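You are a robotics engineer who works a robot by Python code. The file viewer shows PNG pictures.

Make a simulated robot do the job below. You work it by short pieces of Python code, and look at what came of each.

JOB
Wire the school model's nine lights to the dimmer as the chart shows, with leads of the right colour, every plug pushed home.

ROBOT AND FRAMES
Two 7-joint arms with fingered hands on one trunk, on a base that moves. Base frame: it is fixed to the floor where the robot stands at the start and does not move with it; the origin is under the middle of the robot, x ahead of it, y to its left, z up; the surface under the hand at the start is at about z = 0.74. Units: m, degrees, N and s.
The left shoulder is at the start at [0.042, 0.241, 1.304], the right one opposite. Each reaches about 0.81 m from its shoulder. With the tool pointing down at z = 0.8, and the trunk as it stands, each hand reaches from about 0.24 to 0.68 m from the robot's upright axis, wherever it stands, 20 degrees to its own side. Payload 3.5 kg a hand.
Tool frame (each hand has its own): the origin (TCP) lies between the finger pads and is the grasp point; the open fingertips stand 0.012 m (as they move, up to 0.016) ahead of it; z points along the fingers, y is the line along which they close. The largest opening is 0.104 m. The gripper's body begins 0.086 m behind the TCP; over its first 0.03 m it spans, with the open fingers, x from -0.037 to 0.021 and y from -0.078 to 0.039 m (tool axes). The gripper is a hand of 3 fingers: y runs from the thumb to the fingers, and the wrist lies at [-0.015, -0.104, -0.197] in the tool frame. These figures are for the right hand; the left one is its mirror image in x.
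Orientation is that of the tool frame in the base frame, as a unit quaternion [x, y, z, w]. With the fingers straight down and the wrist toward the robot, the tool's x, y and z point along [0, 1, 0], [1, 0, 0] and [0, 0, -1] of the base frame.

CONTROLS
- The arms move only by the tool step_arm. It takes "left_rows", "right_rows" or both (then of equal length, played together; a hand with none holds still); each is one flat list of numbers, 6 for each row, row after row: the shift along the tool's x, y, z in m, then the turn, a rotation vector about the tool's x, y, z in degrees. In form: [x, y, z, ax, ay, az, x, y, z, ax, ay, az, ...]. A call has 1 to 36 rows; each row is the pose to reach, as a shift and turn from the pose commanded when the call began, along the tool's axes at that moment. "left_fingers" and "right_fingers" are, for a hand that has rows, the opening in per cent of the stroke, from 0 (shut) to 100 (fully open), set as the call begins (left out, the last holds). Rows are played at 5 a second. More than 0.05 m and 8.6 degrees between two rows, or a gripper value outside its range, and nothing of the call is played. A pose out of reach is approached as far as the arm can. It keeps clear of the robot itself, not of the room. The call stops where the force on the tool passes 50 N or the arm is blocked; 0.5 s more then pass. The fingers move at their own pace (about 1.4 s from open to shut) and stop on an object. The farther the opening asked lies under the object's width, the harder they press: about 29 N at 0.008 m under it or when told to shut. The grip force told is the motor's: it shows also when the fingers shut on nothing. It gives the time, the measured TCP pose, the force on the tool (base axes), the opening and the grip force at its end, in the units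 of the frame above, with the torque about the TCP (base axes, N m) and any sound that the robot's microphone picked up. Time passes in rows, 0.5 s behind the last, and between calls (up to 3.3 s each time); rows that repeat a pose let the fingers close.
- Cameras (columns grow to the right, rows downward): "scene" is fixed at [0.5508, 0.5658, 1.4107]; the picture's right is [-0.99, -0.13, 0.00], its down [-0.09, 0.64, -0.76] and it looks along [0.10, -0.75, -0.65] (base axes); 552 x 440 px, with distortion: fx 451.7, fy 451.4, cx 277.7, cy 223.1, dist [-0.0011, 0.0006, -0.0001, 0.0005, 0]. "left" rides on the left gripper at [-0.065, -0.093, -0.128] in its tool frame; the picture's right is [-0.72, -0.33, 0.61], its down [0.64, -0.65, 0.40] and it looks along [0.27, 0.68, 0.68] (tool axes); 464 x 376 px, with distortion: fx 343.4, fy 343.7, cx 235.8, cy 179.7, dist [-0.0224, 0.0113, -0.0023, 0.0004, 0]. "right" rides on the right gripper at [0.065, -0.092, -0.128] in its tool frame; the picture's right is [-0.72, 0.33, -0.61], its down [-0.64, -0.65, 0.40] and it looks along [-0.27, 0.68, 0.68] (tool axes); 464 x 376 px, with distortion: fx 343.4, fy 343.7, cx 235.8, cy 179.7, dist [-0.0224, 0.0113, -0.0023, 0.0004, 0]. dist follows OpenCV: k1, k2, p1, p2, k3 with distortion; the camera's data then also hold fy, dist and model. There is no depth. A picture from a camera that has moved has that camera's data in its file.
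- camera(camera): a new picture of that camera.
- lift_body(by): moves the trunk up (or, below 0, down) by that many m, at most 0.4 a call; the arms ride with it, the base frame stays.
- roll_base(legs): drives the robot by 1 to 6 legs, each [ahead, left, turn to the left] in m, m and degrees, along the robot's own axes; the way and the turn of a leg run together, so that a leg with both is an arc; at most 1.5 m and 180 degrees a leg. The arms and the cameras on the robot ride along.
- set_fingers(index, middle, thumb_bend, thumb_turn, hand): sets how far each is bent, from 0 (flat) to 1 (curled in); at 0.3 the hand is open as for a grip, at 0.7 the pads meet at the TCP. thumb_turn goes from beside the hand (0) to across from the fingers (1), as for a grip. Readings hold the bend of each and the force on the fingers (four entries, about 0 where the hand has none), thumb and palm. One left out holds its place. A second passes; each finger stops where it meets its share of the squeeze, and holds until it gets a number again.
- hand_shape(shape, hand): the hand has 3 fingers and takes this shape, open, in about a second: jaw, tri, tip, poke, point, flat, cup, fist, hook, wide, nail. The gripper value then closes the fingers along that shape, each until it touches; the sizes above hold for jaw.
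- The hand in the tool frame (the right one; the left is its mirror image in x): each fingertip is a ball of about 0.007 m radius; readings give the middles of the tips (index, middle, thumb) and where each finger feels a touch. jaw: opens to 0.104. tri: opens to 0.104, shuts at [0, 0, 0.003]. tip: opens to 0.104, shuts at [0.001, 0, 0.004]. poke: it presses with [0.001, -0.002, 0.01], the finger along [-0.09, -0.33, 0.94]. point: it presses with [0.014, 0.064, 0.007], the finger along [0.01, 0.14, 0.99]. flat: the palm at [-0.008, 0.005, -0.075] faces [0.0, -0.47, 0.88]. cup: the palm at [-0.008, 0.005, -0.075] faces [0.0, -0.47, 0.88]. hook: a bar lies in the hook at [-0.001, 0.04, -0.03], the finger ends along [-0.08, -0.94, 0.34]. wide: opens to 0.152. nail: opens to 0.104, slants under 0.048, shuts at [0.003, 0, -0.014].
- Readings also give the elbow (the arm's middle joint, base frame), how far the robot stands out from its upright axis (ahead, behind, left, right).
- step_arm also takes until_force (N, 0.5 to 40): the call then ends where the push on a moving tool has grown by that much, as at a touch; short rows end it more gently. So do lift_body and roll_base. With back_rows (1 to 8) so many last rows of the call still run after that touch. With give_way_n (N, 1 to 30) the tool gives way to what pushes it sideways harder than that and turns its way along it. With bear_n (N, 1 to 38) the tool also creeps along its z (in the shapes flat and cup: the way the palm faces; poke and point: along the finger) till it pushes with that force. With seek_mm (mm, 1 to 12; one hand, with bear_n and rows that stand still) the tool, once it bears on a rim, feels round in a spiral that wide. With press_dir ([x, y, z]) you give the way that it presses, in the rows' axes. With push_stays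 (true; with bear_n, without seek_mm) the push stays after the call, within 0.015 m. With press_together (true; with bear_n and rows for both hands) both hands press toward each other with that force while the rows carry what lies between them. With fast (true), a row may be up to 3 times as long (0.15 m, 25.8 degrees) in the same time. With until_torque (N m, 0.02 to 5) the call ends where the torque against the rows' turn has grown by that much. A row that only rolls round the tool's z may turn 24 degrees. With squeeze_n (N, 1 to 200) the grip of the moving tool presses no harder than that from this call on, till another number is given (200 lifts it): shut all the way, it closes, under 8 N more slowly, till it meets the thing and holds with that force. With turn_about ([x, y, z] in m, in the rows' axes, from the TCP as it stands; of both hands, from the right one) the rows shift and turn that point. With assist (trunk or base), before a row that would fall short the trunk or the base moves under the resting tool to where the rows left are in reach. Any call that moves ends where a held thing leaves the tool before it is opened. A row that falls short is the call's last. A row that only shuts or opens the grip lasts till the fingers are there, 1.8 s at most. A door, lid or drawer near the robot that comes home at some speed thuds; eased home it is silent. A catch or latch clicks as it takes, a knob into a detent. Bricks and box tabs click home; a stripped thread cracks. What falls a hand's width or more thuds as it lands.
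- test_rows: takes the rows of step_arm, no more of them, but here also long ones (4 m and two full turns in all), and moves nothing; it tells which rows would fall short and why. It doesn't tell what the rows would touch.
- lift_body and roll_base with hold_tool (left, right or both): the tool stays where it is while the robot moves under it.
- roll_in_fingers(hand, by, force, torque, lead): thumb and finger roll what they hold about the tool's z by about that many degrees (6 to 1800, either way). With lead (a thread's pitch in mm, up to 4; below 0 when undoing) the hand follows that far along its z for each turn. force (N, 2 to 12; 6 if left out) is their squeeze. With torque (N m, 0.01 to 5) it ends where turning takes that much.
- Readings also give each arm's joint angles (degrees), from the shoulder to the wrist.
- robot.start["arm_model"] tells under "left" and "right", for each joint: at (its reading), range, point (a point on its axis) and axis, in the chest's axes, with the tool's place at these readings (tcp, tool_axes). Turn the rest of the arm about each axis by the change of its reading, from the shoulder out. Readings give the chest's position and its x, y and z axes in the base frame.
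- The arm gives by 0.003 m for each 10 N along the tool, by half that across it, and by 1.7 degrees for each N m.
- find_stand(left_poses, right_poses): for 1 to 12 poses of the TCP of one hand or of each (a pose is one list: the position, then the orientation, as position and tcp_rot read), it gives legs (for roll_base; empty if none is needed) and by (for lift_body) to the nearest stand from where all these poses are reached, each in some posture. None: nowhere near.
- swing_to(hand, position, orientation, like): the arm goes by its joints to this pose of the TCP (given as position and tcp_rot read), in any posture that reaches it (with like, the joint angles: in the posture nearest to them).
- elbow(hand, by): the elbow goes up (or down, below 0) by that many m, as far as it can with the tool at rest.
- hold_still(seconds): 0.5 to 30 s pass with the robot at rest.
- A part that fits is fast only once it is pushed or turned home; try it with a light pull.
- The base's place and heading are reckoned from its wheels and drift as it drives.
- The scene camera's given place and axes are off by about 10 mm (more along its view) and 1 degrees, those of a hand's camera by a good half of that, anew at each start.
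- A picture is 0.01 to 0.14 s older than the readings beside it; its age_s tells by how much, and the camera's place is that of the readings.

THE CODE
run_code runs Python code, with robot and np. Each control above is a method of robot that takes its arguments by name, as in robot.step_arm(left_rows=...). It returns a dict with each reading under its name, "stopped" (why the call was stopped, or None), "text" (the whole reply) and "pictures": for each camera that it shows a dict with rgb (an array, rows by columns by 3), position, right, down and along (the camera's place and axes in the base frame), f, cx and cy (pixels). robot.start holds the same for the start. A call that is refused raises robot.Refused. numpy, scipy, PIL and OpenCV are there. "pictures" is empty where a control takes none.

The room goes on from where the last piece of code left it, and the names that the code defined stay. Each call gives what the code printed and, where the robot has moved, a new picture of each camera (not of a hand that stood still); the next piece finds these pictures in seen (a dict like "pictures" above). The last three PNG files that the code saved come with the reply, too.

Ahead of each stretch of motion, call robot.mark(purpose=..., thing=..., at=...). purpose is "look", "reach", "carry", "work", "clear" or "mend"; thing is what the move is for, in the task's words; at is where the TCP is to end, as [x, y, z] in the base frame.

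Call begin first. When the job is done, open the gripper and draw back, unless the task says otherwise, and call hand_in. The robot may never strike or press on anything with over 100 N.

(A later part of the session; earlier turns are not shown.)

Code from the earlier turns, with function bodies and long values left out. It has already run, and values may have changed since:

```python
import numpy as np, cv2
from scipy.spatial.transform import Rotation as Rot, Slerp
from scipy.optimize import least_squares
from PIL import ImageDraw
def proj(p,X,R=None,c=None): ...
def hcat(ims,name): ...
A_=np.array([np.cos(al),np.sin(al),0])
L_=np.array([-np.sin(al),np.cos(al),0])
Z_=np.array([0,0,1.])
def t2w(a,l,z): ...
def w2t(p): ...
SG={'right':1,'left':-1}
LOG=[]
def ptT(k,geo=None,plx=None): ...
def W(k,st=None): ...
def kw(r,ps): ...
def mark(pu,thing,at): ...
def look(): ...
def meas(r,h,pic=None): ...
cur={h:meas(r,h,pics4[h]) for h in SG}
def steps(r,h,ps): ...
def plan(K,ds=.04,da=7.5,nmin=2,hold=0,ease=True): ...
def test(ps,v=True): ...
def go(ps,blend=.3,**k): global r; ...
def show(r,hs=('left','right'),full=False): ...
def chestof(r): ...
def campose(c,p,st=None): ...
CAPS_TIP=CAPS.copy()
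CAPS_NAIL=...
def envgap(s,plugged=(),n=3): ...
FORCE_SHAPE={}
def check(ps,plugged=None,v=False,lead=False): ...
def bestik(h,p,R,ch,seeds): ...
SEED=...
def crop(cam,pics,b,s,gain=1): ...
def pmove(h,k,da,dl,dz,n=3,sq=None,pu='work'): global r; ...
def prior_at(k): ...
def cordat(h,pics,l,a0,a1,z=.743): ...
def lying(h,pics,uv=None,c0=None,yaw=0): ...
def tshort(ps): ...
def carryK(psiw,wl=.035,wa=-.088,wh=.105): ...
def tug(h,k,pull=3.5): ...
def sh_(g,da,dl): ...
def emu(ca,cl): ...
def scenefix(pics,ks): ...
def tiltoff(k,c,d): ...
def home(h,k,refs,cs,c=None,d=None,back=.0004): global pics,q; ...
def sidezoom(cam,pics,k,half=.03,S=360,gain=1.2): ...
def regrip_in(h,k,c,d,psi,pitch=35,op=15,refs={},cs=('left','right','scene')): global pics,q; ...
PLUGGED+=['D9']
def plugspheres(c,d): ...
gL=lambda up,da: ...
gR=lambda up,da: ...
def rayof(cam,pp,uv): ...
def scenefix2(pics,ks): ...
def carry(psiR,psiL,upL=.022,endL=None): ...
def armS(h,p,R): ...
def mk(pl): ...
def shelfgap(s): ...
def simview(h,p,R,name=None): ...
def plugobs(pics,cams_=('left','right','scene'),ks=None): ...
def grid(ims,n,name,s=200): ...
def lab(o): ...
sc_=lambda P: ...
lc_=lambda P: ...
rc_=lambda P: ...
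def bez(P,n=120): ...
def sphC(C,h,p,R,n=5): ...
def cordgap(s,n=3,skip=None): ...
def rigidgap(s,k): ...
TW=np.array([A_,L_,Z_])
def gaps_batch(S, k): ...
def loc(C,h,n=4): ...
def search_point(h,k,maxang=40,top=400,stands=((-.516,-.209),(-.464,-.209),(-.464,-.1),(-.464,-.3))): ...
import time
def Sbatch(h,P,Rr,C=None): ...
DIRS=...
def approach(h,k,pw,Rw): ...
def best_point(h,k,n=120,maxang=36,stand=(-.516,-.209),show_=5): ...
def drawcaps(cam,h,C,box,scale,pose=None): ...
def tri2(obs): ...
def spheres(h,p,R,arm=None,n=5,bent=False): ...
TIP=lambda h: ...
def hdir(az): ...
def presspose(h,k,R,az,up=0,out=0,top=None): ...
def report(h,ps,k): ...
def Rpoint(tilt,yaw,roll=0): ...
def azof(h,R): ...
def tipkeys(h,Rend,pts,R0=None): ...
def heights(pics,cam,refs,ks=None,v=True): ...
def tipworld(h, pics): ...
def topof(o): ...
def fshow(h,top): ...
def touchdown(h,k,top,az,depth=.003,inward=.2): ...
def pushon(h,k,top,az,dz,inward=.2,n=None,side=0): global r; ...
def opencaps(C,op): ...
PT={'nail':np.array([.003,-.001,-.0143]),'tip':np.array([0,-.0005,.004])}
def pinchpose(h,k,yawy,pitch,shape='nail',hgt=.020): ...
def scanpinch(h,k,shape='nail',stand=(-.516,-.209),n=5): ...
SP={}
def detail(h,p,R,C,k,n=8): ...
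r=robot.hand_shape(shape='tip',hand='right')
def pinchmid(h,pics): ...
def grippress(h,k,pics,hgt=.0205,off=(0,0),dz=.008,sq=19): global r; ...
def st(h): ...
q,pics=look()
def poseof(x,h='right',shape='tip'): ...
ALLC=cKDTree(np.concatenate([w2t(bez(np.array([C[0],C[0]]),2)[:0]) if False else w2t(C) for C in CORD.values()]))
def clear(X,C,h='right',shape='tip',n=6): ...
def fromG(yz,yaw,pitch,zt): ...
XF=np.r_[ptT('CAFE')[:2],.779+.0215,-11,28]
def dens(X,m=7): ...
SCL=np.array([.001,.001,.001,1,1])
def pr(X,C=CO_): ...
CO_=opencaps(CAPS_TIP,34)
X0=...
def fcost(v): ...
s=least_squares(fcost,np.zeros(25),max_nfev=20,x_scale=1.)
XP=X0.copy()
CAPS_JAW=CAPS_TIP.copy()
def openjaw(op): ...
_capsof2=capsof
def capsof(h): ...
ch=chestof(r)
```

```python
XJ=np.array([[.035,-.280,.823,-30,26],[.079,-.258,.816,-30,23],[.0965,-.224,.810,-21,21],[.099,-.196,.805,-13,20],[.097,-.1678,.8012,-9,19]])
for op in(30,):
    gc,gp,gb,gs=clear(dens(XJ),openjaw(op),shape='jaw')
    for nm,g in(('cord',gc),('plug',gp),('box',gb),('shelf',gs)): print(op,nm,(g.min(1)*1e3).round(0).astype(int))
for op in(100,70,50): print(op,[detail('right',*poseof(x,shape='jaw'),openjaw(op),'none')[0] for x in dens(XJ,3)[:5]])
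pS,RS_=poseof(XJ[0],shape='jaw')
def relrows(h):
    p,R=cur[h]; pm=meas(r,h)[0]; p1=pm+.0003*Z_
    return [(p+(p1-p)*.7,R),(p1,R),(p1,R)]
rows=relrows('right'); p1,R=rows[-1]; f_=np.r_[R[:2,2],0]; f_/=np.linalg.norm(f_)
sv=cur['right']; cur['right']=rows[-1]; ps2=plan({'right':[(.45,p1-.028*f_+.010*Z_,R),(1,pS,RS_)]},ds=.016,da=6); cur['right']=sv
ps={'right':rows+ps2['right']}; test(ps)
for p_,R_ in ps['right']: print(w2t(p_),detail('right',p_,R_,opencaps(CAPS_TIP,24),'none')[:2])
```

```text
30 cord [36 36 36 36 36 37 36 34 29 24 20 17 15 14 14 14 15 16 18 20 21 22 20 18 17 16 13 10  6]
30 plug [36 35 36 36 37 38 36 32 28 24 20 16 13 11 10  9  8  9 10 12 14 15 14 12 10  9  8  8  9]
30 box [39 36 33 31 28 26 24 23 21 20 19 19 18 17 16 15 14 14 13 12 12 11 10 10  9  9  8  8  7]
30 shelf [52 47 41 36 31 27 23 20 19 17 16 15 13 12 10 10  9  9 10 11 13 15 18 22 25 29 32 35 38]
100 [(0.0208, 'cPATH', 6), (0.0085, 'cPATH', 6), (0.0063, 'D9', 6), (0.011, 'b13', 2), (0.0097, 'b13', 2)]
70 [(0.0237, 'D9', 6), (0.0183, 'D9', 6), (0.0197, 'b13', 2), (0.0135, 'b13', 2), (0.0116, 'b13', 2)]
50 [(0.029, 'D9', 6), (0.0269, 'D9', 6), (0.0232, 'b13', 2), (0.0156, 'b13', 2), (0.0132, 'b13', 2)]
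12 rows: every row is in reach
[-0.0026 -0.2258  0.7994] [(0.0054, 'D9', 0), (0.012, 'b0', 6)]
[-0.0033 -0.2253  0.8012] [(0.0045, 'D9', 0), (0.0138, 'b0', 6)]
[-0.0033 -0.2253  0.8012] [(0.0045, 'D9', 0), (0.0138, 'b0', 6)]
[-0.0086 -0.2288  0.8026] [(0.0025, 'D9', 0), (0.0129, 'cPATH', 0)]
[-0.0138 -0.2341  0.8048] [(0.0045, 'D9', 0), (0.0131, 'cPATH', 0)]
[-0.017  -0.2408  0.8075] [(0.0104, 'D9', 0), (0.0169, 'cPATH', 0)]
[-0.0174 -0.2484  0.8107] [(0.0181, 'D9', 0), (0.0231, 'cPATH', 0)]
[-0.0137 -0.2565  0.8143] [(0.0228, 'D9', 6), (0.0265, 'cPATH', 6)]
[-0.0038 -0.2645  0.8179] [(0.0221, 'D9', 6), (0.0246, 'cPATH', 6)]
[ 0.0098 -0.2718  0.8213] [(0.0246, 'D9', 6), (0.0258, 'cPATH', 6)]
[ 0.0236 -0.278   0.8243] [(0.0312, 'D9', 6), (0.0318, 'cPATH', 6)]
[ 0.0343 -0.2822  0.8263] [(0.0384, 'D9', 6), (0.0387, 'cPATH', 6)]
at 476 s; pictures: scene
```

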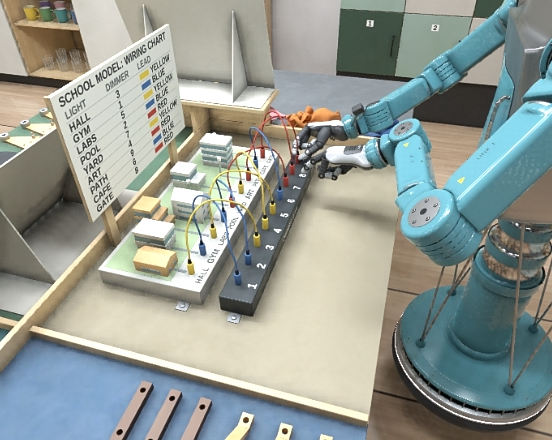

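```python
XJ[0]=[.033,-.282,.821,-32,24]
pS,RS_=poseof(XJ[0],shape='jaw')
sv=cur['right']; cur['right']=rows[-1]; ps2=plan({'right':[(.25,p1-.012*f_+.004*Z_,R),(.5,p1-.029*f_+.010*Z_,R),(1,pS,RS_)]},ds=.018,da=6); cur['right']=sv
ps={'right':rows+ps2['right']}
print([detail('right',p_,R_,opencaps(CAPS_TIP,28),'none')[0] for p_,R_ in ps['right']], detail('right',pS,RS_,openjaw(100),'none')[:2])
mark('reach','plug in CAFE, to press it fully home',poseof(XJ[-1],shape='jaw')[0])
go(ps,right_fingers=28); show(r,('right',))
r=robot.hand_shape(shape='jaw',hand='right'); LOG.append(r); st('right')
q,pics=look()
O=heights(pics,'right',['D8','GATE','D7','PATH'],ks=['D9','D8','D7','GATE','CAFE','PATH'])
O2=heights(pics,'left',['D8','GATE','D3'],ks=['D9','D8','D7','GATE','D3','CAFE','PATH'])
hcat([drawcaps('right','right',openjaw(100),(0,0,464,376),2),drawcaps('scene','right',openjaw(100),(260,90,360,190),7.5)],'a.png')
```

```text
[(0.0074, 'D9', 0), (0.0066, 'D9', 0), (0.0066, 'D9', 0), (0.0067, 'D9', 0), (0.0077, 'D9', 0), (0.0107, 'D9', 0), (0.0169, 'D9', 0), (0.0248, 'D9', 6), (0.0239, 'D9', 6), (0.0245, 'D9', 6), (0.0298, 'D9', 6), (0.037, 'D9', 6)] [(0.021, 'D9', 6), (0.0215, 'cPATH', 6)]
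t 478.7 stopped None []
  right tcp [ 0.0308 -0.284   0.8249] cur [ 0.0317 -0.2842  0.8244] F [0.6, 0.4, -0.4] T [-0.02, 0.0, 0.0] w 0.0304 g 0.2 ff [0.0, 0.0, 0.1, 0.1, 0.0, 0.1]
      tips [0.0003, 0.0221, 0.004] [0.0003, -0.023, 0.0031] touch None
Traceback (most recent call last):
  File "code309", line 8, in <module>
    r=robot.hand_shape(shape='jaw',hand='right'); LOG.append(r); st('right')
                                                                 ~~^^^^^^^^^
  File "code303", line 8, in st
    print('  ',r['stopped'],[l for l in r['text'].split('\n') if 'heard' in l],'F',(TW@np.array(r[h+'_ft_force'])).round(1),'tcp',w2t(meas(r,h)[0]),'w',r[h+'_width'],'g',r[h+'_gripper_force'],r[h+'_finger forces'],'\n      tips',r[h+'_fingertips'],'touch',r[h+'_touch'])
                                                                                                                                                                                                                                                                ~^^^^^^^^^^^^
KeyError: 'right_touch'
at 480 s; pictures: scene, right
```

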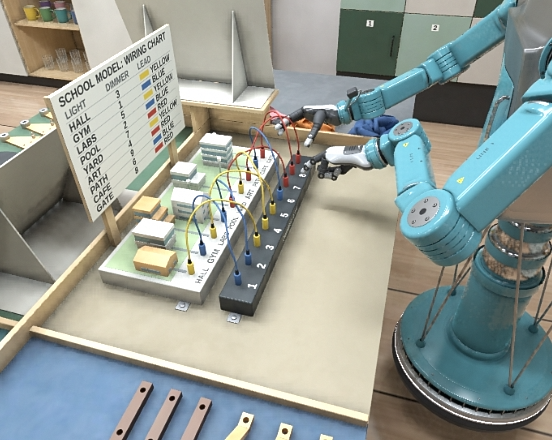

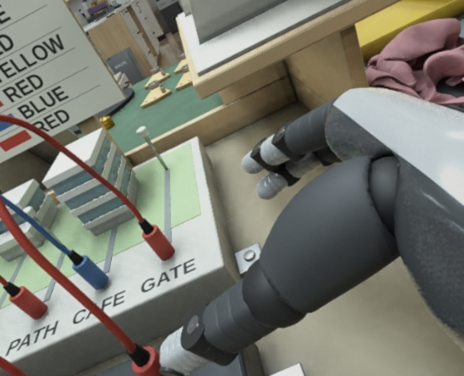

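```python
def st(h):
    print('  ',r['stopped'],[l for l in r['text'].split('\n') if 'heard' in l],'F',(TW@np.array(r[h+'_ft_force'])).round(1),'tcp',w2t(meas(r,h)[0]),'w',r[h+'_width'],'g',r[h+'_gripper_force'],r[h+'_finger forces'],'\n      tips',r[h+'_fingertips'],'touch',r.get(h+'_touch'))
st('right'); q,pics=look()
O=heights(pics,'right',['GATE','PATH'],ks=['GATE','CAFE','PATH'])
O2=heights(pics,'left',['D8','GATE','D3'],ks=['D9','D8','D7','GATE','D3','CAFE','PATH'])
I=drawcaps('right','right',openjaw(100),(0,0,464,376),2.5); dr=ImageDraw.Draw(I); Rc,cc_=campose('right',pics['right'])
def ln(a,b,col): U=(proj(pics['right'],np.linspace(t2w(*a),t2w(*b),10),Rc,cc_)+.5)*2.5; dr.line([tuple(u) for u in U],fill=col,width=2)
for z,col in((.881,(0,255,0)),(.871,(0,255,255)),(.864,(255,0,0))): ln((.116,-.297,z),(.116,-.442,z),col); ln((.116,-.297,z),(.3,-.297,z),col)
for a in(.12,.16,.2): ln((a,-.405,.79),(a,-.405,.87),(255,255,0))
ln((0,-.405,.79),(.33,-.405,.79),(255,255,0))
I.save('a.png')
```

```text
None [] F [ 0.4 -0.7  0.1] tcp [ 0.0307 -0.2845  0.8246] w 0.0935 g 0.0 [0.0, 0.1, 0.1, 0.0, 0.1, 0.0] 
      tips [[0.0053, 0.059, 0.0034], [-0.0116, 0.0518, 0.0045], [-0.0005, -0.0598, 0.0025]] touch None
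right fix [-0.4 -0.4 -0.3] [-0.07  0.04  0.04] ['GATE', 'PATH']
   GATE sc 57 L 0.26 elev 33 lat -0.1 base up -0.1 centre up -0.2 d [0.007 0.005]
   CAFE sc 58 L 0.28 elev 30 lat -0.1 base up 1.3 centre up 1.4 d [-0.011 -0.023]
   PATH sc 57 L 0.32 elev 27 lat 0.1 base up 0.1 centre up 0.1 d [-0.008  0.004]
left fix [0.4 0.2 0.5] [ 0.02 -0.01  0.  ] ['D8', 'GATE']
   D9 sc 60 L 0.25 elev 23 lat -0.2 base up -0.5 centre up -0.6 d [0.013 0.016]
   D8 sc 59 L 0.24 elev 23 lat 0.0 base up -0.1 centre up 0.1 d [-0.033  0.039]
   D7 sc 44 L 0.25 elev 23 lat 0.1 base up 0.9 centre up 1.1 d [-0.045  0.017]
   GATE sc 55 L 0.34 elev 16 lat -0.0 base up 0.1 centre up 0.1 d [ 0.008 -0.   ]
   D3 sc 24 L 0.37 elev 15 lat 0.6 base up 0.4 centre up 0.3 d [0.018 0.033]
   CAFE sc 38 L 0.34 elev 17 lat 0.1 base up 2.3 centre up 2.1 d [ 0.026 -0.026]
   PATH sc 55 L 0.34 elev 17 lat 0.2 base up 0.8 centre up 0.8 d [0.007 0.   ]
at 482 s; pictures: a.png
```

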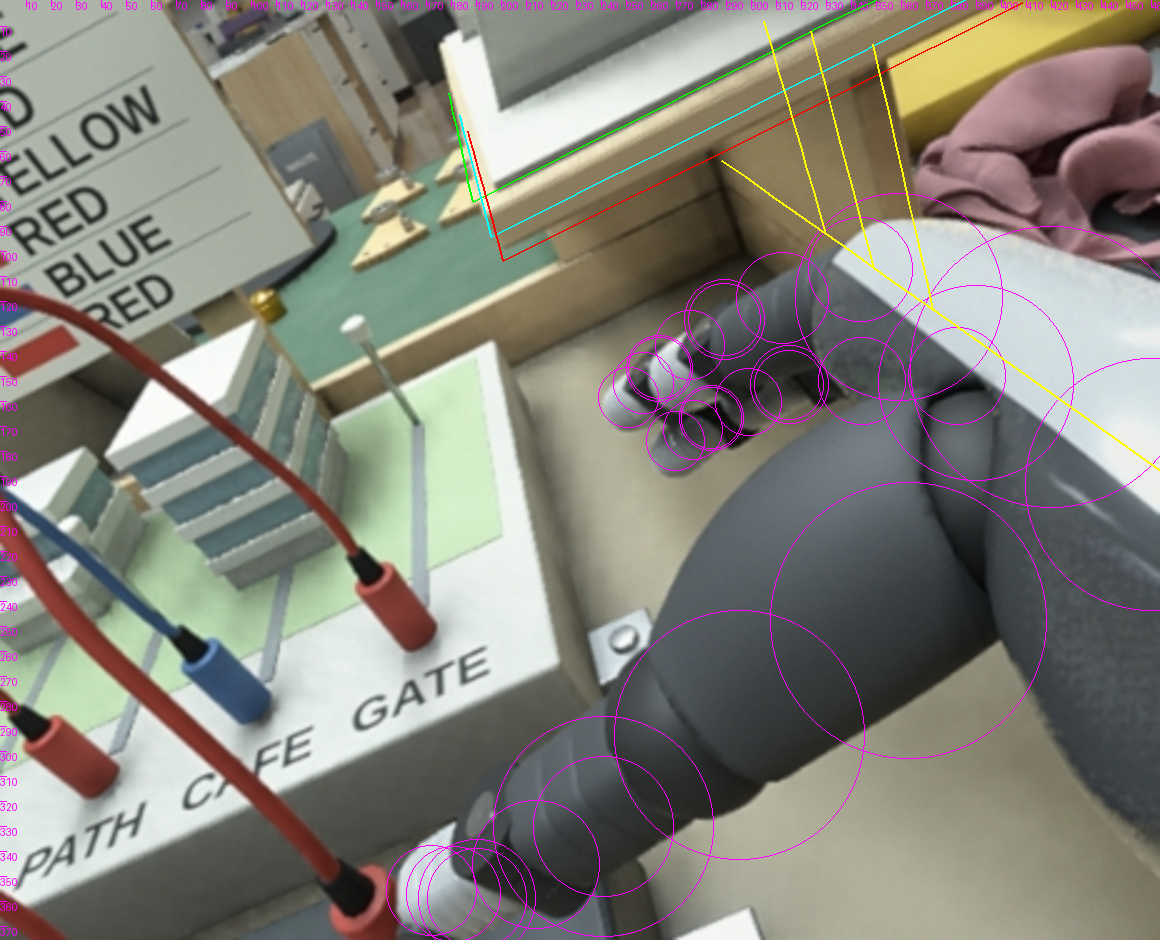

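```python
X0=XJ.copy(); CJ=openjaw(32)
def fcost(v):
    X=X0.copy(); X[1:-1]+=v.reshape(-1,5)*SCL; gc,gp,gb,gs=clear(dens(X),CJ,shape='jaw')
    hg=lambda g,m:np.sort(np.maximum(0,m-g),axis=1)[:,-2:].ravel()*1e3
    return np.r_[hg(gc,.008),1.5*hg(gp,.009),hg(gb,.008),1.5*hg(gs,.016),v*.3,(np.diff(X,2,axis=0)/SCL).ravel()*.15]
s=least_squares(fcost,np.zeros(15),max_nfev=20,x_scale=1.); XQ=X0.copy(); XQ[1:-1]+=s.x.reshape(-1,5)*SCL; print(XQ.round(4))
K={'right':[(u,*poseof(x,shape='jaw')) for u,x in zip((.4,.63,.82,1),XQ[1:])]}
ps=plan(K,ds=.012,da=4); test(ps); check(ps,plugged=[k for k in PLUGGED if k!='CAFE'])
for i,(p_,R_) in enumerate(ps['right']):
    op=max(32,100-12*i); print(i,op,w2t(p_+R_@PT['jaw']),detail('right',p_,R_,openjaw(op),'none')[:3])
```

```text
[[  0.033   -0.282    0.821  -32.      24.    ]
 [  0.0739  -0.2557   0.8151 -29.1871  21.7513]
 [  0.0957  -0.2254   0.8084 -23.8393  18.2342]
 [  0.0995  -0.196    0.804  -16.6733  17.1753]
 [  0.097   -0.1678   0.8012  -9.      19.    ]]
19 rows: every row is in reach
19 rows; hand gap 0.111 joint margin 21.1
    right env [((-0.004, 11), 'GATE'), ((0.005, 10), 'box13'), ((0.007, 17), 'box1')] arch [((0.002, 10), 'GATE'), ((0.005, 17), 'CAFE')]
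0 100 [ 0.0356 -0.2811  0.821 ] [(0.0192, 'D9', 6), (0.0196, 'cPATH', 6), (0.0332, 'b13', 1)]
1 88 [ 0.0395 -0.2798  0.8207] [(0.0178, 'D9', 6), (0.0182, 'cPATH', 6), (0.0339, 'b13', 1)]
2 76 [ 0.0441 -0.2777  0.8202] [(0.0187, 'D9', 6), (0.0191, 'cPATH', 6), (0.0341, 'b13', 1)]
3 64 [ 0.0493 -0.2749  0.8195] [(0.022, 'D9', 6), (0.0226, 'cPATH', 6), (0.0337, 'b13', 1)]
4 52 [ 0.0549 -0.2711  0.8186] [(0.0273, 'D9', 6), (0.0283, 'cPATH', 6), (0.0315, 'b13', 2)]
5 40 [ 0.061  -0.2666  0.8176] [(0.0279, 'b1', 5), (0.029, 'b13', 2), (0.0321, 'cPATH', 7)]
6 32 [ 0.0673 -0.2614  0.8164] [(0.0238, 'b1', 5), (0.0259, 'b13', 2), (0.0352, 'D9', 7)]
7 32 [ 0.0739 -0.2558  0.8151] [(0.0212, 'b1', 5), (0.0219, 'b13', 2), (0.031, 'GATE', 0)]
8 32 [ 0.0811 -0.2485  0.8134] [(0.0189, 'b13', 2), (0.0193, 'b1', 5), (0.024, 'GATE', 0)]
9 32 [ 0.0884 -0.2394  0.8113] [(0.0166, 'b13', 2), (0.0171, 'b1', 5), (0.0176, 'GATE', 6)]
10 32 [ 0.0941 -0.2297  0.8092] [(0.0119, 'GATE', 6), (0.0151, 'b1', 5), (0.0152, 'b13', 2)]
11 32 [ 0.097  -0.2203  0.8075] [(0.0098, 'GATE', 5), (0.0133, 'b1', 5), (0.0146, 'b13', 2)]
12 32 [ 0.0988 -0.2106  0.806 ] [(0.0107, 'GATE', 5), (0.0118, 'b1', 5), (0.0137, 'b13', 10)]
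13 32 [ 0.0995 -0.2011  0.8047] [(0.0104, 'b1', 5), (0.014, 'GATE', 5), (0.0155, 'b13', 10)]
14 32 [ 0.0993 -0.1925  0.8036] [(0.0094, 'b1', 5), (0.0135, 'CAFE', 6), (0.0154, 'GATE', 4)]
15 32 [ 0.0988 -0.1848  0.8028] [(0.0085, 'b1', 5), (0.0103, 'CAFE', 6), (0.0165, 'GATE', 3)]
16 32 [ 0.0982 -0.178   0.8021] [(0.0079, 'b1', 5), (0.0089, 'CAFE', 6), (0.0143, 'GATE', 3)]
17 32 [ 0.0976 -0.1723  0.8016] [(0.0074, 'b1', 5), (0.0091, 'CAFE', 6), (0.0102, 'cGATE', 10)]
18 32 [ 0.097  -0.1678  0.8012] [(0.0062, 'cGATE', 10), (0.007, 'b1', 5), (0.0101, 'CAFE', 6)]
at 484 s; pictures: scene, right
```

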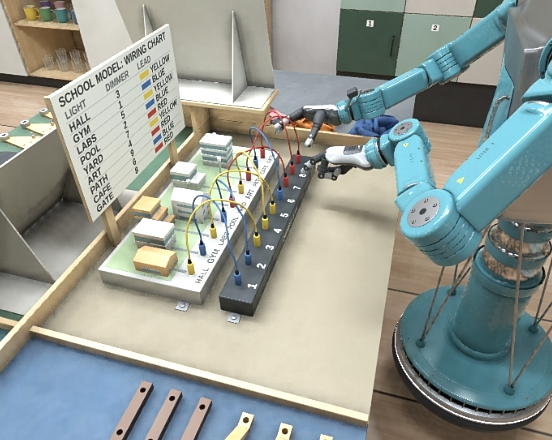

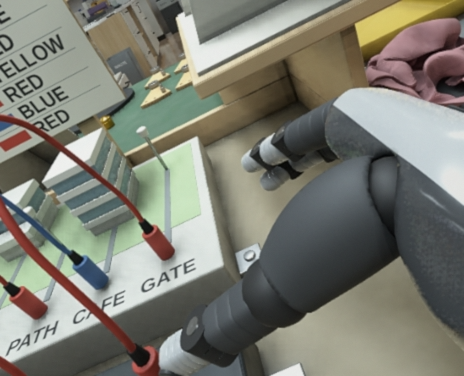

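```python
path_cafe=[cur['right']]+ps['right']
mark('reach','plug in CAFE, to press it fully home',ps['right'][-1][0])
go(ps,right_fingers=32,until_force=6); st('right')
q,pics=look()
O=heights(pics,'right',['ART','PATH','YARD'],ks=['CAFE','PATH','ART','YARD','GATE'])
print('pinch rel socket',(TW@(pinchmid('right',pics)-W('CAFE'))*1e3).round(1))
hcat([crop('right',pics,(120,100,360,340),3.3),crop('scene',pics,(230,110,310,190),10),crop('left',pics,(230,0,390,160),5)],'a.png')
```

```text
None [] F [ 0.1 -0.1  0. ] tcp [ 0.0969 -0.1717  0.8052] w 0.0331 g 0.1 [0.1, 0.1, 0.0, 0.1, 0.1, 0.0] 
      tips [[0.0065, 0.0232, 0.0046], [-0.0107, 0.0237, 0.0038], [-0.0002, -0.0243, 0.003]] touch None
right fix [ 0.6 -1.3 -1. ] [-0.03  0.01 -0.1 ] ['PATH', 'ART', 'YARD']
   CAFE sc 37 L 0.18 elev 38 lat -0.2 base up 1.1 centre up 1.3 d [-0.014 -0.023]
   PATH sc 54 L 0.22 elev 32 lat 0.1 base up 0.1 centre up 0.2 d [-0.015  0.   ]
   ART sc 58 L 0.26 elev 26 lat -0.2 base up -0.0 centre up 0.1 d [ 0.031 -0.037]
   YARD sc 56 L 0.3 elev 22 lat 0.0 base up -0.0 centre up 0.2 d [ 0.003 -0.043]
   GATE sc 0 L 0.16 elev 44 lat -1.1 base up 1.2 centre up 1.2 d [ 0.003 -0.006]
pinch rel socket [ 0.9  0.2 25.8]
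at 490 s; pictures: scene, right
```

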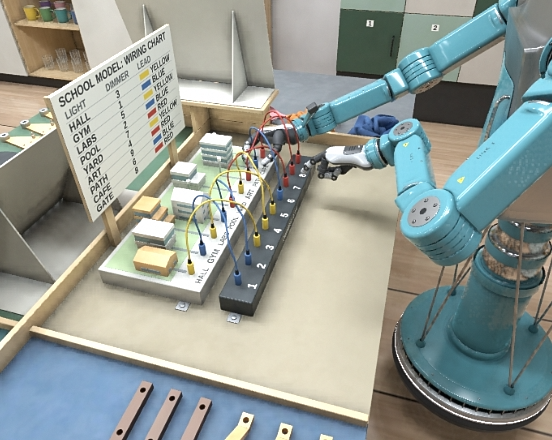

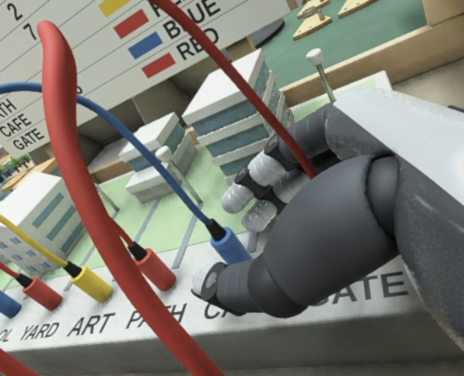

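```python
p,R=cur['right']; dv=-.0006*A_+.0013*L_-.0008*Z_; dz=.0075
rows=[(p+dv,R)]*4+[(p+dv-dz*Z_*u,R) for u in(.25,.5,.75,1)]
mark('work','press the plug in CAFE fully home',rows[-1][0])
r=robot.step_arm(**kw(None,{'right':rows}),squeeze_n=19,right_fingers=0); LOG.append(r); cur['right']=rows[-1] if not r['stopped'] else meas(r,'right'); st('right')
q,pics=look()
O=heights(pics,'right',['ART','PATH','YARD'],ks=['CAFE','PATH','ART','YARD'])
O2=heights(pics,'left',['D8','GATE','D3'],ks=['D9','D8','D7','GATE','D3','CAFE','PATH'])
hcat([crop('right',pics,(160,160,320,320),5),crop('scene',pics,(230,120,290,180),12),crop('left',pics,(240,30,330,120),8)],'a.png')
```

```text
None [] F [ 1.3 -1.   7.5] tcp [ 0.0982 -0.17    0.7997] w 0.0051 g 18.9 [11.0, 9.0, 0.0, 0.1, 19.3, 0.0] 
      tips [[0.0082, 0.009, 0.0035], [-0.0107, 0.01, 0.0037], [0.0022, -0.0113, 0.003]] touch [[0.0069, 0.0057, 0.0019], [-0.0108, 0.0062, 0.0043], [0.0024, -0.0075, 0.0038]]
right fix [-0.4 -0.2 -0.4] [ 0.02  0.02 -0.02] ['PATH', 'ART', 'YARD']
   CAFE sc 34 L 0.18 elev 37 lat -0.1 base up -1.0 centre up -0.4 d [-0.058 -0.026]
   PATH sc 50 L 0.21 elev 31 lat 0.1 base up 0.1 centre up 0.2 d [-0.015  0.001]
   ART sc 57 L 0.26 elev 25 lat -0.2 base up -0.1 centre up -0.0 d [ 0.031 -0.04 ]
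   YARD sc 56 L 0.3 elev 21 lat 0.1 base up -0.0 centre up 0.1 d [ 0.004 -0.039]
left fix [0.3 0.3 0.5] [ 0.   -0.03  0.01] ['D8']
   D9 sc 60 L 0.25 elev 22 lat -0.1 base up -0.3 centre up -0.4 d [0.023 0.013]
   D8 sc 59 L 0.25 elev 23 lat 0.0 base up -0.0 centre up 0.2 d [-0.031  0.042]
   D7 sc 45 L 0.25 elev 23 lat 0.1 base up 1.0 centre up 1.2 d [-0.041  0.019]
   GATE sc 13 L 0.34 elev 16 lat -0.1 base up 0.4 centre up 0.3 d [ 0.029 -0.021]
   D3 sc 26 L 0.37 elev 15 lat 0.4 base up 0.3 centre up 0.2 d [0.016 0.042]
   PATH sc 55 L 0.34 elev 16 lat 0.2 base up 0.9 centre up 0.9 d [ 0.011 -0.   ]
at 492 s; pictures: scene, right
```

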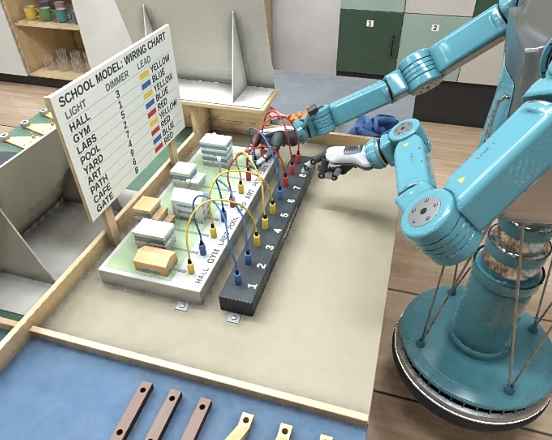

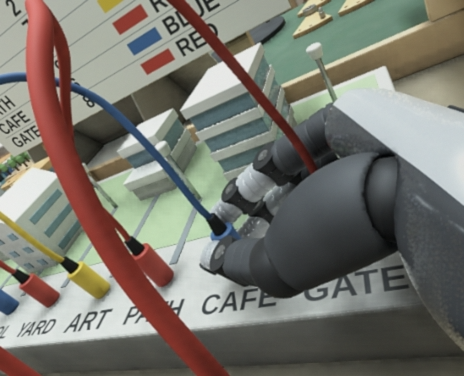

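```python
pmove('right','CAFE',-.0008,-.0003,.0022,n=2); st('right')
q,pics=look()
O=heights(pics,'right',['ART','PATH','YARD'],ks=['CAFE','PATH','ART','YARD'])
hcat([crop('right',pics,(160,160,320,320),4),crop('scene',pics,(230,120,290,180),10),crop('left',pics,(240,30,330,120),7)],'a.png')
```

```text
stage None False F [ 2.5 -0.2  9. ] tcp [ 0.097  -0.1695  0.7985] g 19.0 [11.1, 9.5] [[0.0087, 0.0069, 0.0025], [-0.0104, 0.0055, 0.0042], [0.0015, -0.0069, 0.003]]
   None [] F [ 2.5 -0.2  9. ] tcp [ 0.097  -0.1695  0.7985] w 0.0052 g 19.0 [11.1, 9.5, 0.0, 0.0, 19.0, 0.0] 
      tips [[0.0082, 0.009, 0.0035], [-0.0107, 0.01, 0.0037], [0.0022, -0.0113, 0.003]] touch [[0.0087, 0.0069, 0.0025], [-0.0104, 0.0055, 0.0042], [0.0015, -0.0069, 0.003]]
right fix [ 0.  -0.9 -0.4] [ 0.01  0.   -0.04] ['PATH', 'ART', 'YARD']
   CAFE sc 34 L 0.18 elev 37 lat 0.0 base up -2.0 centre up -1.5 d [-0.049 -0.028]
   PATH sc 47 L 0.21 elev 30 lat 0.0 base up 0.1 centre up 0.2 d [-0.021  0.002]
   ART sc 58 L 0.26 elev 25 lat -0.1 base up -0.1 centre up 0.0 d [ 0.033 -0.036]
   YARD sc 57 L 0.3 elev 21 lat 0.0 base up -0.1 centre up 0.1 d [ 0.005 -0.038]
at 493 s; pictures: scene, a.png
```

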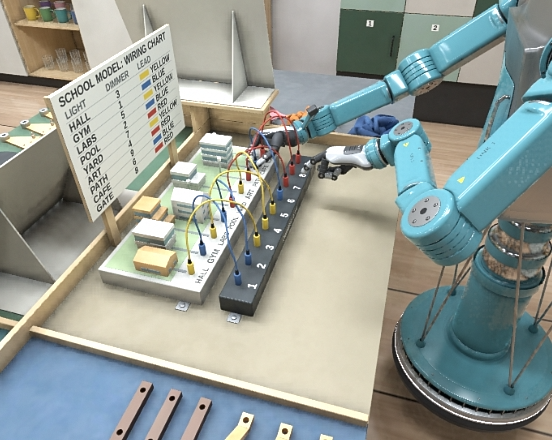

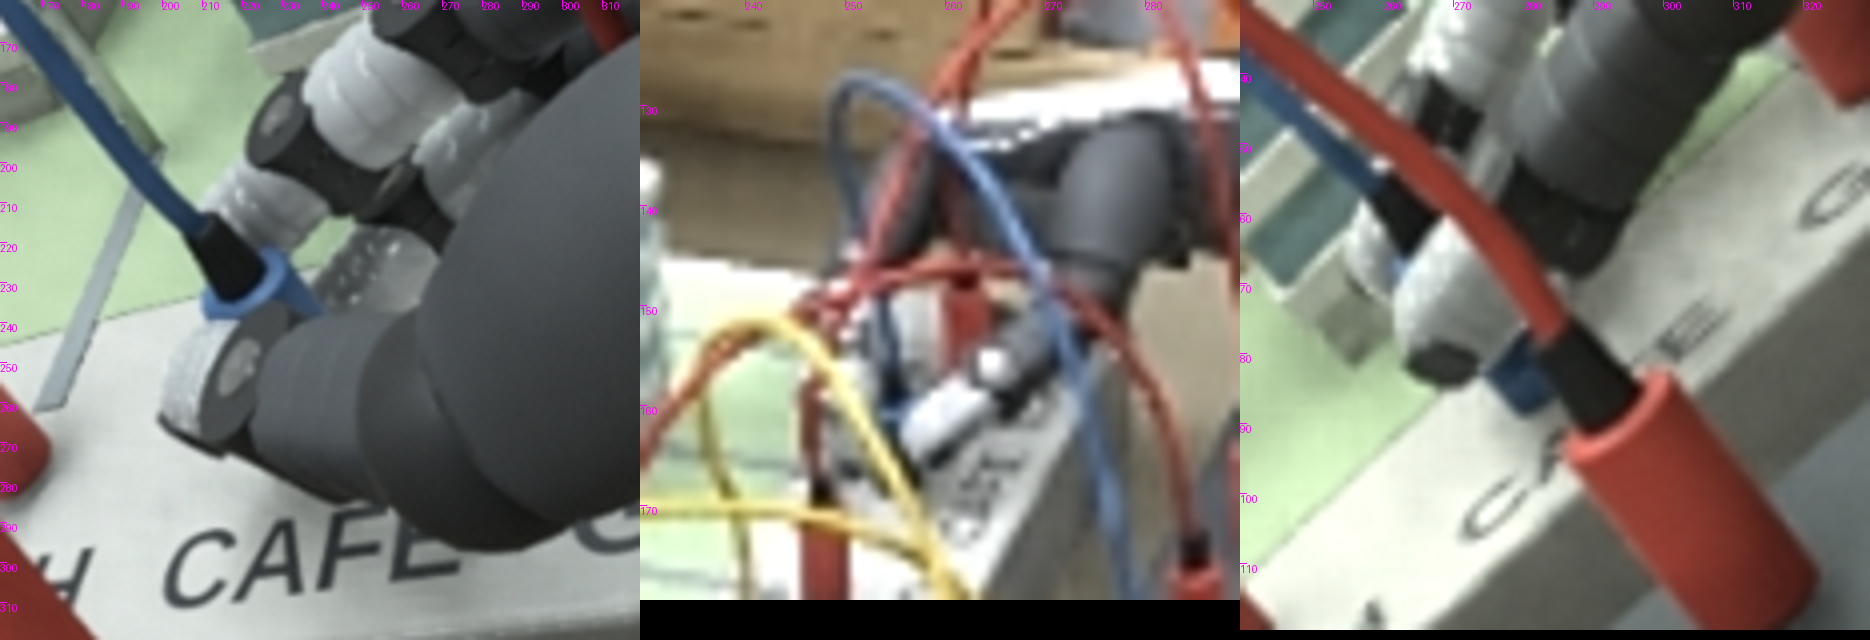

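```python
CAP={'nail':lambda op:opencaps(CAPS_NAIL,op),'tip':lambda op:opencaps(CAPS_TIP,op),'jaw':openjaw}
def appr(h,k,p,R,C):
    P0=w2t(p); Rr=TW@R; ds=np.arange(1,26)*.005; best=(-9,None)
    ok=np.abs(DIRS@Rr[:,1])<.45; D=DIRS[ok]
    P=(P0+D[:,None]*ds[None,:,None]).reshape(-1,3); s=loc(C,h,5); S=np.concatenate([np.einsum('ij,mj->mi',Rr,s[:,:3])[None]+P[:,None],np.broadcast_to(s[:,3:],(len(P),len(s),1))],2)
    g=(ALLC.query(S[...,:3].reshape(-1,3))[0].reshape(len(P),-1)-s[:,3]-.002).min(1).reshape(len(D),-1).min(1)
    order=np.argsort(-g)[:6]
    for i in order:
        rig=gaps_batch(S[i*25:(i+1)*25:2],k)[0].min()
        if rig>.002: return g[i],D[i]
    return -9,None
def scan2(h,k,shape,stand=(-.516,-.209),n=4,op=17):
    C=CAP[shape](op); G=[(yw,pt) for yw in range(-180,180,5) for pt in range(15,170,5)]; PP=[pinchpose(h,k,*g_,shape,.0205) for g_ in G]
    P=np.array([w2t(p) for p,R in PP]); Rr=np.array([TW@R for p,R in PP]); S=Sbatch(h,P,Rr,C)
    rig,own,oth=gaps_batch(S,k); sc=np.minimum(own,oth)-(rig<.003)*1; ch=(t2w(*stand,1.165),chestof(r)[1]); out=[]
    wr=P+Rr@np.array([-.015*SG[h],-.104,-.197]); okr=np.linalg.norm(wr-[stand[0]+.04,stand[1]-.24*SG[h],1.17],axis=1)<.6
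    for i in np.argsort(-(sc-(~okr)*2))[:45]:
        if sc[i]<-.007: break
        a,dv=appr(h,k,*PP[i],C)
        if a<-.0075: continue
        m=bestik(h,*PP[i],ch,SEED[h][:2])[0]
        if m>10: out.append((min(a,sc[i]),G[i],a,dv,m,rig[i],own[i],oth[i],wr[i]))
    out.sort(key=lambda o:-o[0])
    for o in out[:n]: print(' ',h,k,shape,round(o[0],4),o[1],'app',round(o[2],3),o[3].round(2),'m',round(o[4]),'rig/own/oth',np.round(o[5:8],3),'wrist',o[8].round(2))
    return out
t0=time.time()
for k in('PATH','YARD','ART'):
    for sh in('jaw','nail'): SP['left',k,sh]=scan2('left',k,sh,n=3)
    print(round(time.time()-t0))
```

```text
left PATH jaw 0.0015 (-40, 95) app 0.005 [0.61 0.35 0.71] m 37 rig/own/oth [0.013 0.007 0.002] wrist [ 0.04 -0.02  1.  ]
  left PATH jaw 0.0012 (-35, 95) app 0.004 [0.75 0.43 0.5 ] m 39 rig/own/oth [0.013 0.009 0.001] wrist [ 0.03 -0.03  1.  ]
  left PATH jaw 0.0012 (-50, 95) app 0.004 [0.61 0.35 0.71] m 28 rig/own/oth [0.013 0.004 0.001] wrist [ 0.05 -0.01  1.  ]
21
  left YARD jaw -0.0053 (-75, 25) app -0.004 [-0.87  0.    0.5 ] m 62 rig/own/oth [ 0.006  0.01  -0.005] wrist [-0.1   0.05  0.9 ]
  left YARD jaw -0.0062 (15, 65) app -0.006 [ 0.13 -0.48  0.87] m 32 rig/own/oth [ 0.01  -0.005 -0.006] wrist [ 0.02 -0.1   0.99]
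42
  left ART jaw -0.0036 (40, 85) app 0.001 [0.26 0.   0.97] m 27 rig/own/oth [ 0.013 -0.001 -0.004] wrist [ 0.02 -0.13  1.  ]
  left ART jaw -0.0038 (35, 85) app -0.0 [0.5  0.   0.87] m 30 rig/own/oth [ 0.013  0.001 -0.004] wrist [ 0.01 -0.12  1.  ]
  left ART jaw -0.0041 (0, 80) app -0.004 [ 0.43 -0.25  0.87] m 41 rig/own/oth [ 0.012  0.01  -0.004] wrist [-0.01 -0.08  1.  ]
65
at 493 s; pictures: none, as the robot has not moved
```

```python
rows=relrows('right'); p1,R=rows[-1]
d0=p1-path_cafe[-1][0]; print((TW@d0*1e3).round(1))
back=[]
for j,i in enumerate((18,16,14,12,10,8,6,3)):
    p_,R_=path_cafe[i]; back.append((p_+d0*max(0,.5-.25*j),R_))
pr_,Rr_=poseof([-.05,-.365,.895,-32,30],shape='jaw')
sv=cur['right']; cur['right']=back[-1]; ps2=plan({'right':[(.4,*poseof([.012,-.305,.84,-32,26],shape='jaw')),(1,pr_,Rr_)]},ds=.03,da=6); cur['right']=sv
ps={'right':rows+back+ps2['right']}; print(steps(None,'right',ps['right'])); test(ps); check(ps,plugged=[])
for p_,R_ in ps['right']: print(w2t(p_+R_@PT['jaw']),detail('right',p_,R_,openjaw(32),'none')[:2])
```

```text
[-0.1  1.  -5.5]
(np.float64(0.028875941204001106), np.float64(4.655168636024453))
18 rows: every row is in reach
18 rows; hand gap 0.111 joint margin 19.0
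    right env [((0.0, 0), 'box1'), ((0.005, 5), 'box13'), ((0.018, 5), 'box14')] arch [((0.002, 6), 'GATE'), ((0.007, 3), 'CAFE')]
[ 0.0965 -0.1669  0.7943] [(0.0001, 'b1', 5), (0.0049, 'cGATE', 10)]
[ 0.0969 -0.1668  0.7957] [(0.0015, 'b1', 5), (0.005, 'cGATE', 10)]
[ 0.0969 -0.1668  0.7957] [(0.0015, 'b1', 5), (0.005, 'cGATE', 10)]
[ 0.0976 -0.1717  0.7988] [(0.0046, 'b1', 5), (0.0092, 'CAFE', 6)]
[ 0.0988 -0.1846  0.8014] [(0.0072, 'b1', 5), (0.0102, 'CAFE', 6)]
[ 0.0995 -0.2011  0.8047] [(0.0104, 'b1', 5), (0.014, 'GATE', 5)]
[ 0.097  -0.2203  0.8075] [(0.0098, 'GATE', 5), (0.0133, 'b1', 5)]
[ 0.0884 -0.2394  0.8113] [(0.0166, 'b13', 2), (0.0171, 'b1', 5)]
[ 0.0739 -0.2558  0.8151] [(0.0212, 'b1', 5), (0.0219, 'b13', 2)]
[ 0.061  -0.2666  0.8176] [(0.0269, 'b1', 5), (0.0305, 'b13', 2)]
[ 0.0441 -0.2777  0.8202] [(0.0353, 'b1', 5), (0.0357, 'D9', 6)]
[ 0.0371 -0.2833  0.8237] [(0.0389, 'D9', 6), (0.039, 'cPATH', 6)]
[ 0.0259 -0.2928  0.8305] [(0.0458, 'cPATH', 6), (0.0471, 'D9', 6)]
[ 0.0112 -0.3057  0.8406] [(0.0596, 'cPATH', 6), (0.0614, 'b0', 6)]
[-0.0059 -0.3215  0.8539] [(0.0686, 'b10', 3), (0.0799, 'cPATH', 6)]
[-0.0235 -0.3384  0.8694] [(0.0771, 'b10', 4), (0.102, 'b0', 6)]
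[-0.0391 -0.354   0.8843] [(0.0853, 'b10', 5), (0.1226, 'b13', 1)]
[-0.05  -0.365  0.895] [(0.0922, 'b10', 5), (0.1347, 'b13', 1)]
at 493 s; pictures: scene
```

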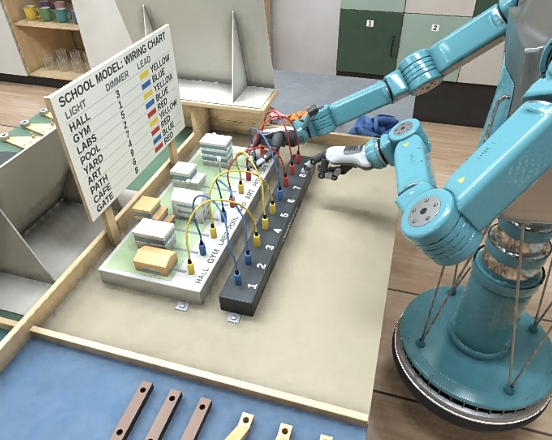

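```python
back=[]
for j,i in enumerate((18,17,16,15,14,13,12,11,10,9,8,6,3)):
    p_,R_=path_cafe[i]; back.append((p_+d0*max(0,.6-.2*j),R_))
ps={'right':rows+back+ps2['right']}
mark('clear','let go of the plug in CAFE',pr_)
go(ps,right_fingers=32); st('right')
q,pics=look()
O=heights(pics,'right',['D9','CAFE'],ks=['D9','D8','GATE','CAFE','PATH'])
O2=heights(pics,'left',['D9','CAFE'],ks=['D9','D8','D7','GATE','D3','D4','D2','D1','CAFE','PATH'])
grid([lab(o) for o in O+O2],7,'a.png',260)
```

```text
None [] F [ 0.8 -0.9 -0.6] tcp [-0.0509 -0.3692  0.8972] w 0.0319 g 0.0 [0.1, 0.1, 0.0, 0.1, 0.0, 0.0] 
      tips [[0.0054, 0.0242, 0.0045], [-0.0109, 0.0247, 0.0046], [0.0003, -0.0246, 0.0038]] touch None
right fix [-0.6 -0.2 -0.4] [-0.02  0.03  0.03] ['D9', 'CAFE']
   D9 sc 59 L 0.33 elev 44 lat -0.0 base up 0.2 centre up -0.2 d [0.022 0.022]
   GATE sc 55 L 0.39 elev 36 lat 0.1 base up 0.8 centre up 0.6 d [0.013 0.009]
   CAFE sc 55 L 0.42 elev 33 lat 0.1 base up -0.1 centre up -0.2 d [ 0.009 -0.   ]
left fix [0.4 0.  0.8] [-0.01 -0.05  0.01] ['D9']
   D9 sc 60 L 0.25 elev 23 lat 0.0 base up -0.0 centre up -0.1 d [0.015 0.015]
   D8 sc 60 L 0.24 elev 23 lat 0.2 base up 0.4 centre up 0.5 d [-0.03   0.041]
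   D7 sc 46 L 0.25 elev 23 lat 0.3 base up 1.3 centre up 1.5 d [-0.044  0.019]
   GATE sc 55 L 0.34 elev 16 lat 0.2 base up 0.7 centre up 0.6 d [ 0.014 -0.003]
   D3 sc 24 L 0.37 elev 15 lat 0.8 base up 0.6 centre up 0.4 d [0.025 0.036]
   D4 sc 5 L 0.33 elev 17 lat 0.8 base up 1.5 centre up 1.5 d [0.002 0.006]
   D2 sc 57 L 0.41 elev 14 lat 0.5 base up 0.2 centre up 0.2 d [0.027 0.006]
   CAFE sc 39 L 0.34 elev 17 lat 0.4 base up 0.0 centre up -0.1 d [ 0.018 -0.016]
   PATH sc 53 L 0.34 elev 17 lat 0.4 base up 1.3 centre up 1.2 d [0.014 0.001]
at 498 s; pictures: scene, right, a.png
```

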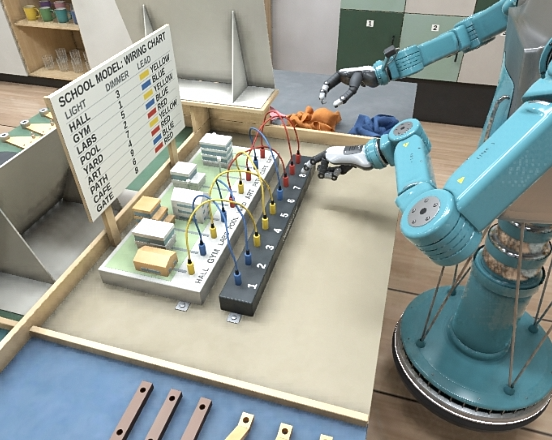

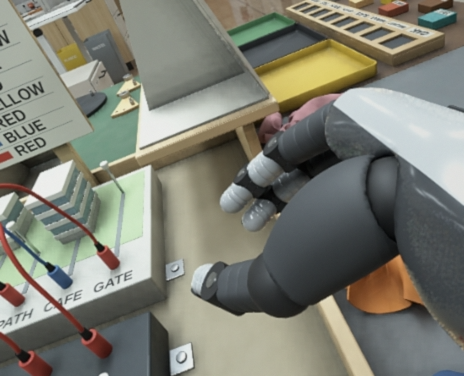

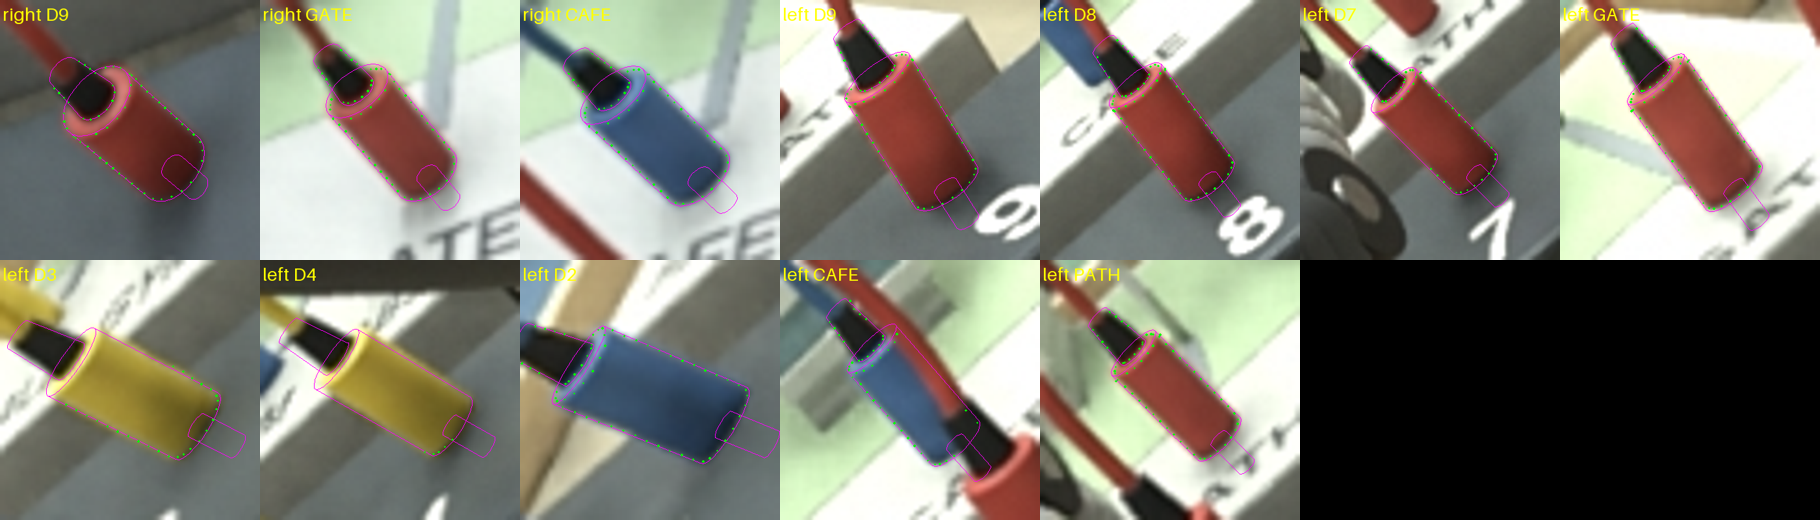

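```python
ch=chestof(r); C=openjaw(22)
for k in('D7','D4'):
    res=[]
    for yw in range(-90,100,10):
        for pt in range(20,165,10):
            p,R=pinchpose('left',k,yw,pt,'jaw',.0215); g=np.ravel(gaps_batch(Sbatch('left',w2t(p)[None],(TW@R)[None],C),k))
            if g[0]>.005 and min(g[1:])>.005:
                m=bestik('left',p,R,ch,SEED['left'][:2])[0]
                if m>12: res.append((round(np.degrees(Rot.from_matrix(cur['left'][1].T@R).magnitude())),yw,pt,g.round(3).tolist(),round(m)))
    for x in sorted(res)[:14]: print(k,x)
```

```text
D7 (71, -70, 70, [0.009, 0.016, 0.007], 53)
D7 (71, -70, 80, [0.011, 0.012, 0.006], 56)
D7 (71, 10, 160, [0.006, 0.015, 0.005], 62)
D7 (73, -70, 60, [0.008, 0.016, 0.006], 47)
D7 (73, 70, 120, [0.008, 0.015, 0.005], 16)
D7 (75, -70, 50, [0.008, 0.015, 0.006], 43)
D7 (79, -70, 40, [0.007, 0.014, 0.007], 41)
D7 (81, -80, 60, [0.011, 0.016, 0.008], 49)
D7 (81, -80, 70, [0.012, 0.016, 0.007], 48)
D7 (81, -80, 80, [0.013, 0.015, 0.008], 55)
D7 (83, -80, 50, [0.01, 0.015, 0.011], 44)
D7 (83, -70, 30, [0.007, 0.013, 0.009], 42)
D7 (83, 70, 150, [0.007, 0.015, 0.006], 24)
D7 (83, 80, 130, [0.009, 0.015, 0.008], 19)
D4 (22, 0, 100, [0.013, 0.007, 0.016], 49)
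D4 (24, 10, 100, [0.013, 0.01, 0.019], 46)
D4 (28, 0, 110, [0.011, 0.014, 0.01], 52)
D4 (29, 20, 100, [0.013, 0.012, 0.016], 45)
D4 (31, -10, 110, [0.011, 0.014, 0.009], 57)
D4 (36, -20, 110, [0.011, 0.014, 0.009], 64)
D4 (36, 30, 100, [0.013, 0.014, 0.014], 44)
D4 (43, -30, 110, [0.011, 0.011, 0.01], 66)
D4 (44, 40, 100, [0.013, 0.014, 0.012], 39)
D4 (51, -40, 110, [0.011, 0.007, 0.006], 58)
D4 (53, 50, 100, [0.013, 0.014, 0.008], 31)
D4 (62, 60, 100, [0.011, 0.014, 0.005], 24)
D4 (71, -10, 20, [0.007, 0.012, 0.006], 25)
D4 (71, 70, 100, [0.011, 0.013, 0.005], 17)
at 498 s; pictures: none, as the robot has not moved
```

```python
for yw,pt in((-80,22),(-85,22),(-90,22),(-80,28),(-85,28)):
    for k in('D7','D4'):
        p,R=pinchpose('left',k,yw,pt,'jaw',.0195); m,q_,pts=bestik('left',p,R,ch,SEED['left'])
        print(yw,pt,k,'m',round(m),[d_ for d_ in detail('left',p,R,openjaw(24),k) if d_[1]!=k][:4],envgap(np.c_[np.linspace(pts[5],pts[3],8),np.full(8,.045)],(),1))
print(detail('left',*cur['left'],openjaw(100),'none')[:3])
```

```text
-80 22 D7 m 44 [(0.0054, 'b0', 0), (0.0118, 'D8', 4), (0.0136, 'cGATE', 4), (0.0136, 'cYARD', 5)] [(0.101, 'box12')]
-80 22 D4 m 45 [(0.0054, 'b0', 0), (0.0118, 'D5', 4), (0.0136, 'cART', 5), (0.0136, 'cLABS', 4)] [(0.101, 'box12')]
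-85 22 D7 m 44 [(0.0054, 'b0', 0), (0.0134, 'D8', 4), (0.0136, 'cYARD', 5), (0.0161, 'cGATE', 4)] [(0.101, 'box12')]
-85 22 D4 m 47 [(0.0054, 'b0', 0), (0.0134, 'D5', 4), (0.0136, 'cART', 5), (0.0161, 'cLABS', 4)] [(0.101, 'box12')]
-90 22 D7 m 46 [(0.0054, 'b0', 0), (0.0136, 'cYARD', 5), (0.0148, 'D8', 4), (0.0159, 'D6', 7)] [(0.101, 'box12')]
-90 22 D4 m 50 [(0.0054, 'b0', 0), (0.0136, 'cART', 5), (0.0148, 'D5', 4), (0.0159, 'D3', 7)] [(0.101, 'box12')]
-80 28 D7 m 42 [(0.0057, 'b0', 0), (0.0118, 'D8', 4), (0.013, 'cGATE', 4), (0.0139, 'cYARD', 5)] [(0.119, 'box12')]
-80 28 D4 m 44 [(0.0057, 'b0', 0), (0.0118, 'D5', 4), (0.0127, 'cLABS', 4), (0.0139, 'cART', 5)] [(0.119, 'box12')]
-85 28 D7 m 43 [(0.0057, 'b0', 0), (0.0135, 'D8', 4), (0.0139, 'cYARD', 5), (0.0153, 'cGATE', 4)] [(0.119, 'box12')]
-85 28 D4 m 46 [(0.0057, 'b0', 0), (0.0135, 'D5', 4), (0.0139, 'cART', 5), (0.0152, 'cLABS', 4)] [(0.119, 'box12')]
[(0.0354, 'D7', 0), (0.0361, 'cYARD', 0), (0.0377, 'b12', 6)]
at 498 s; pictures: none, as the robot has not moved
```

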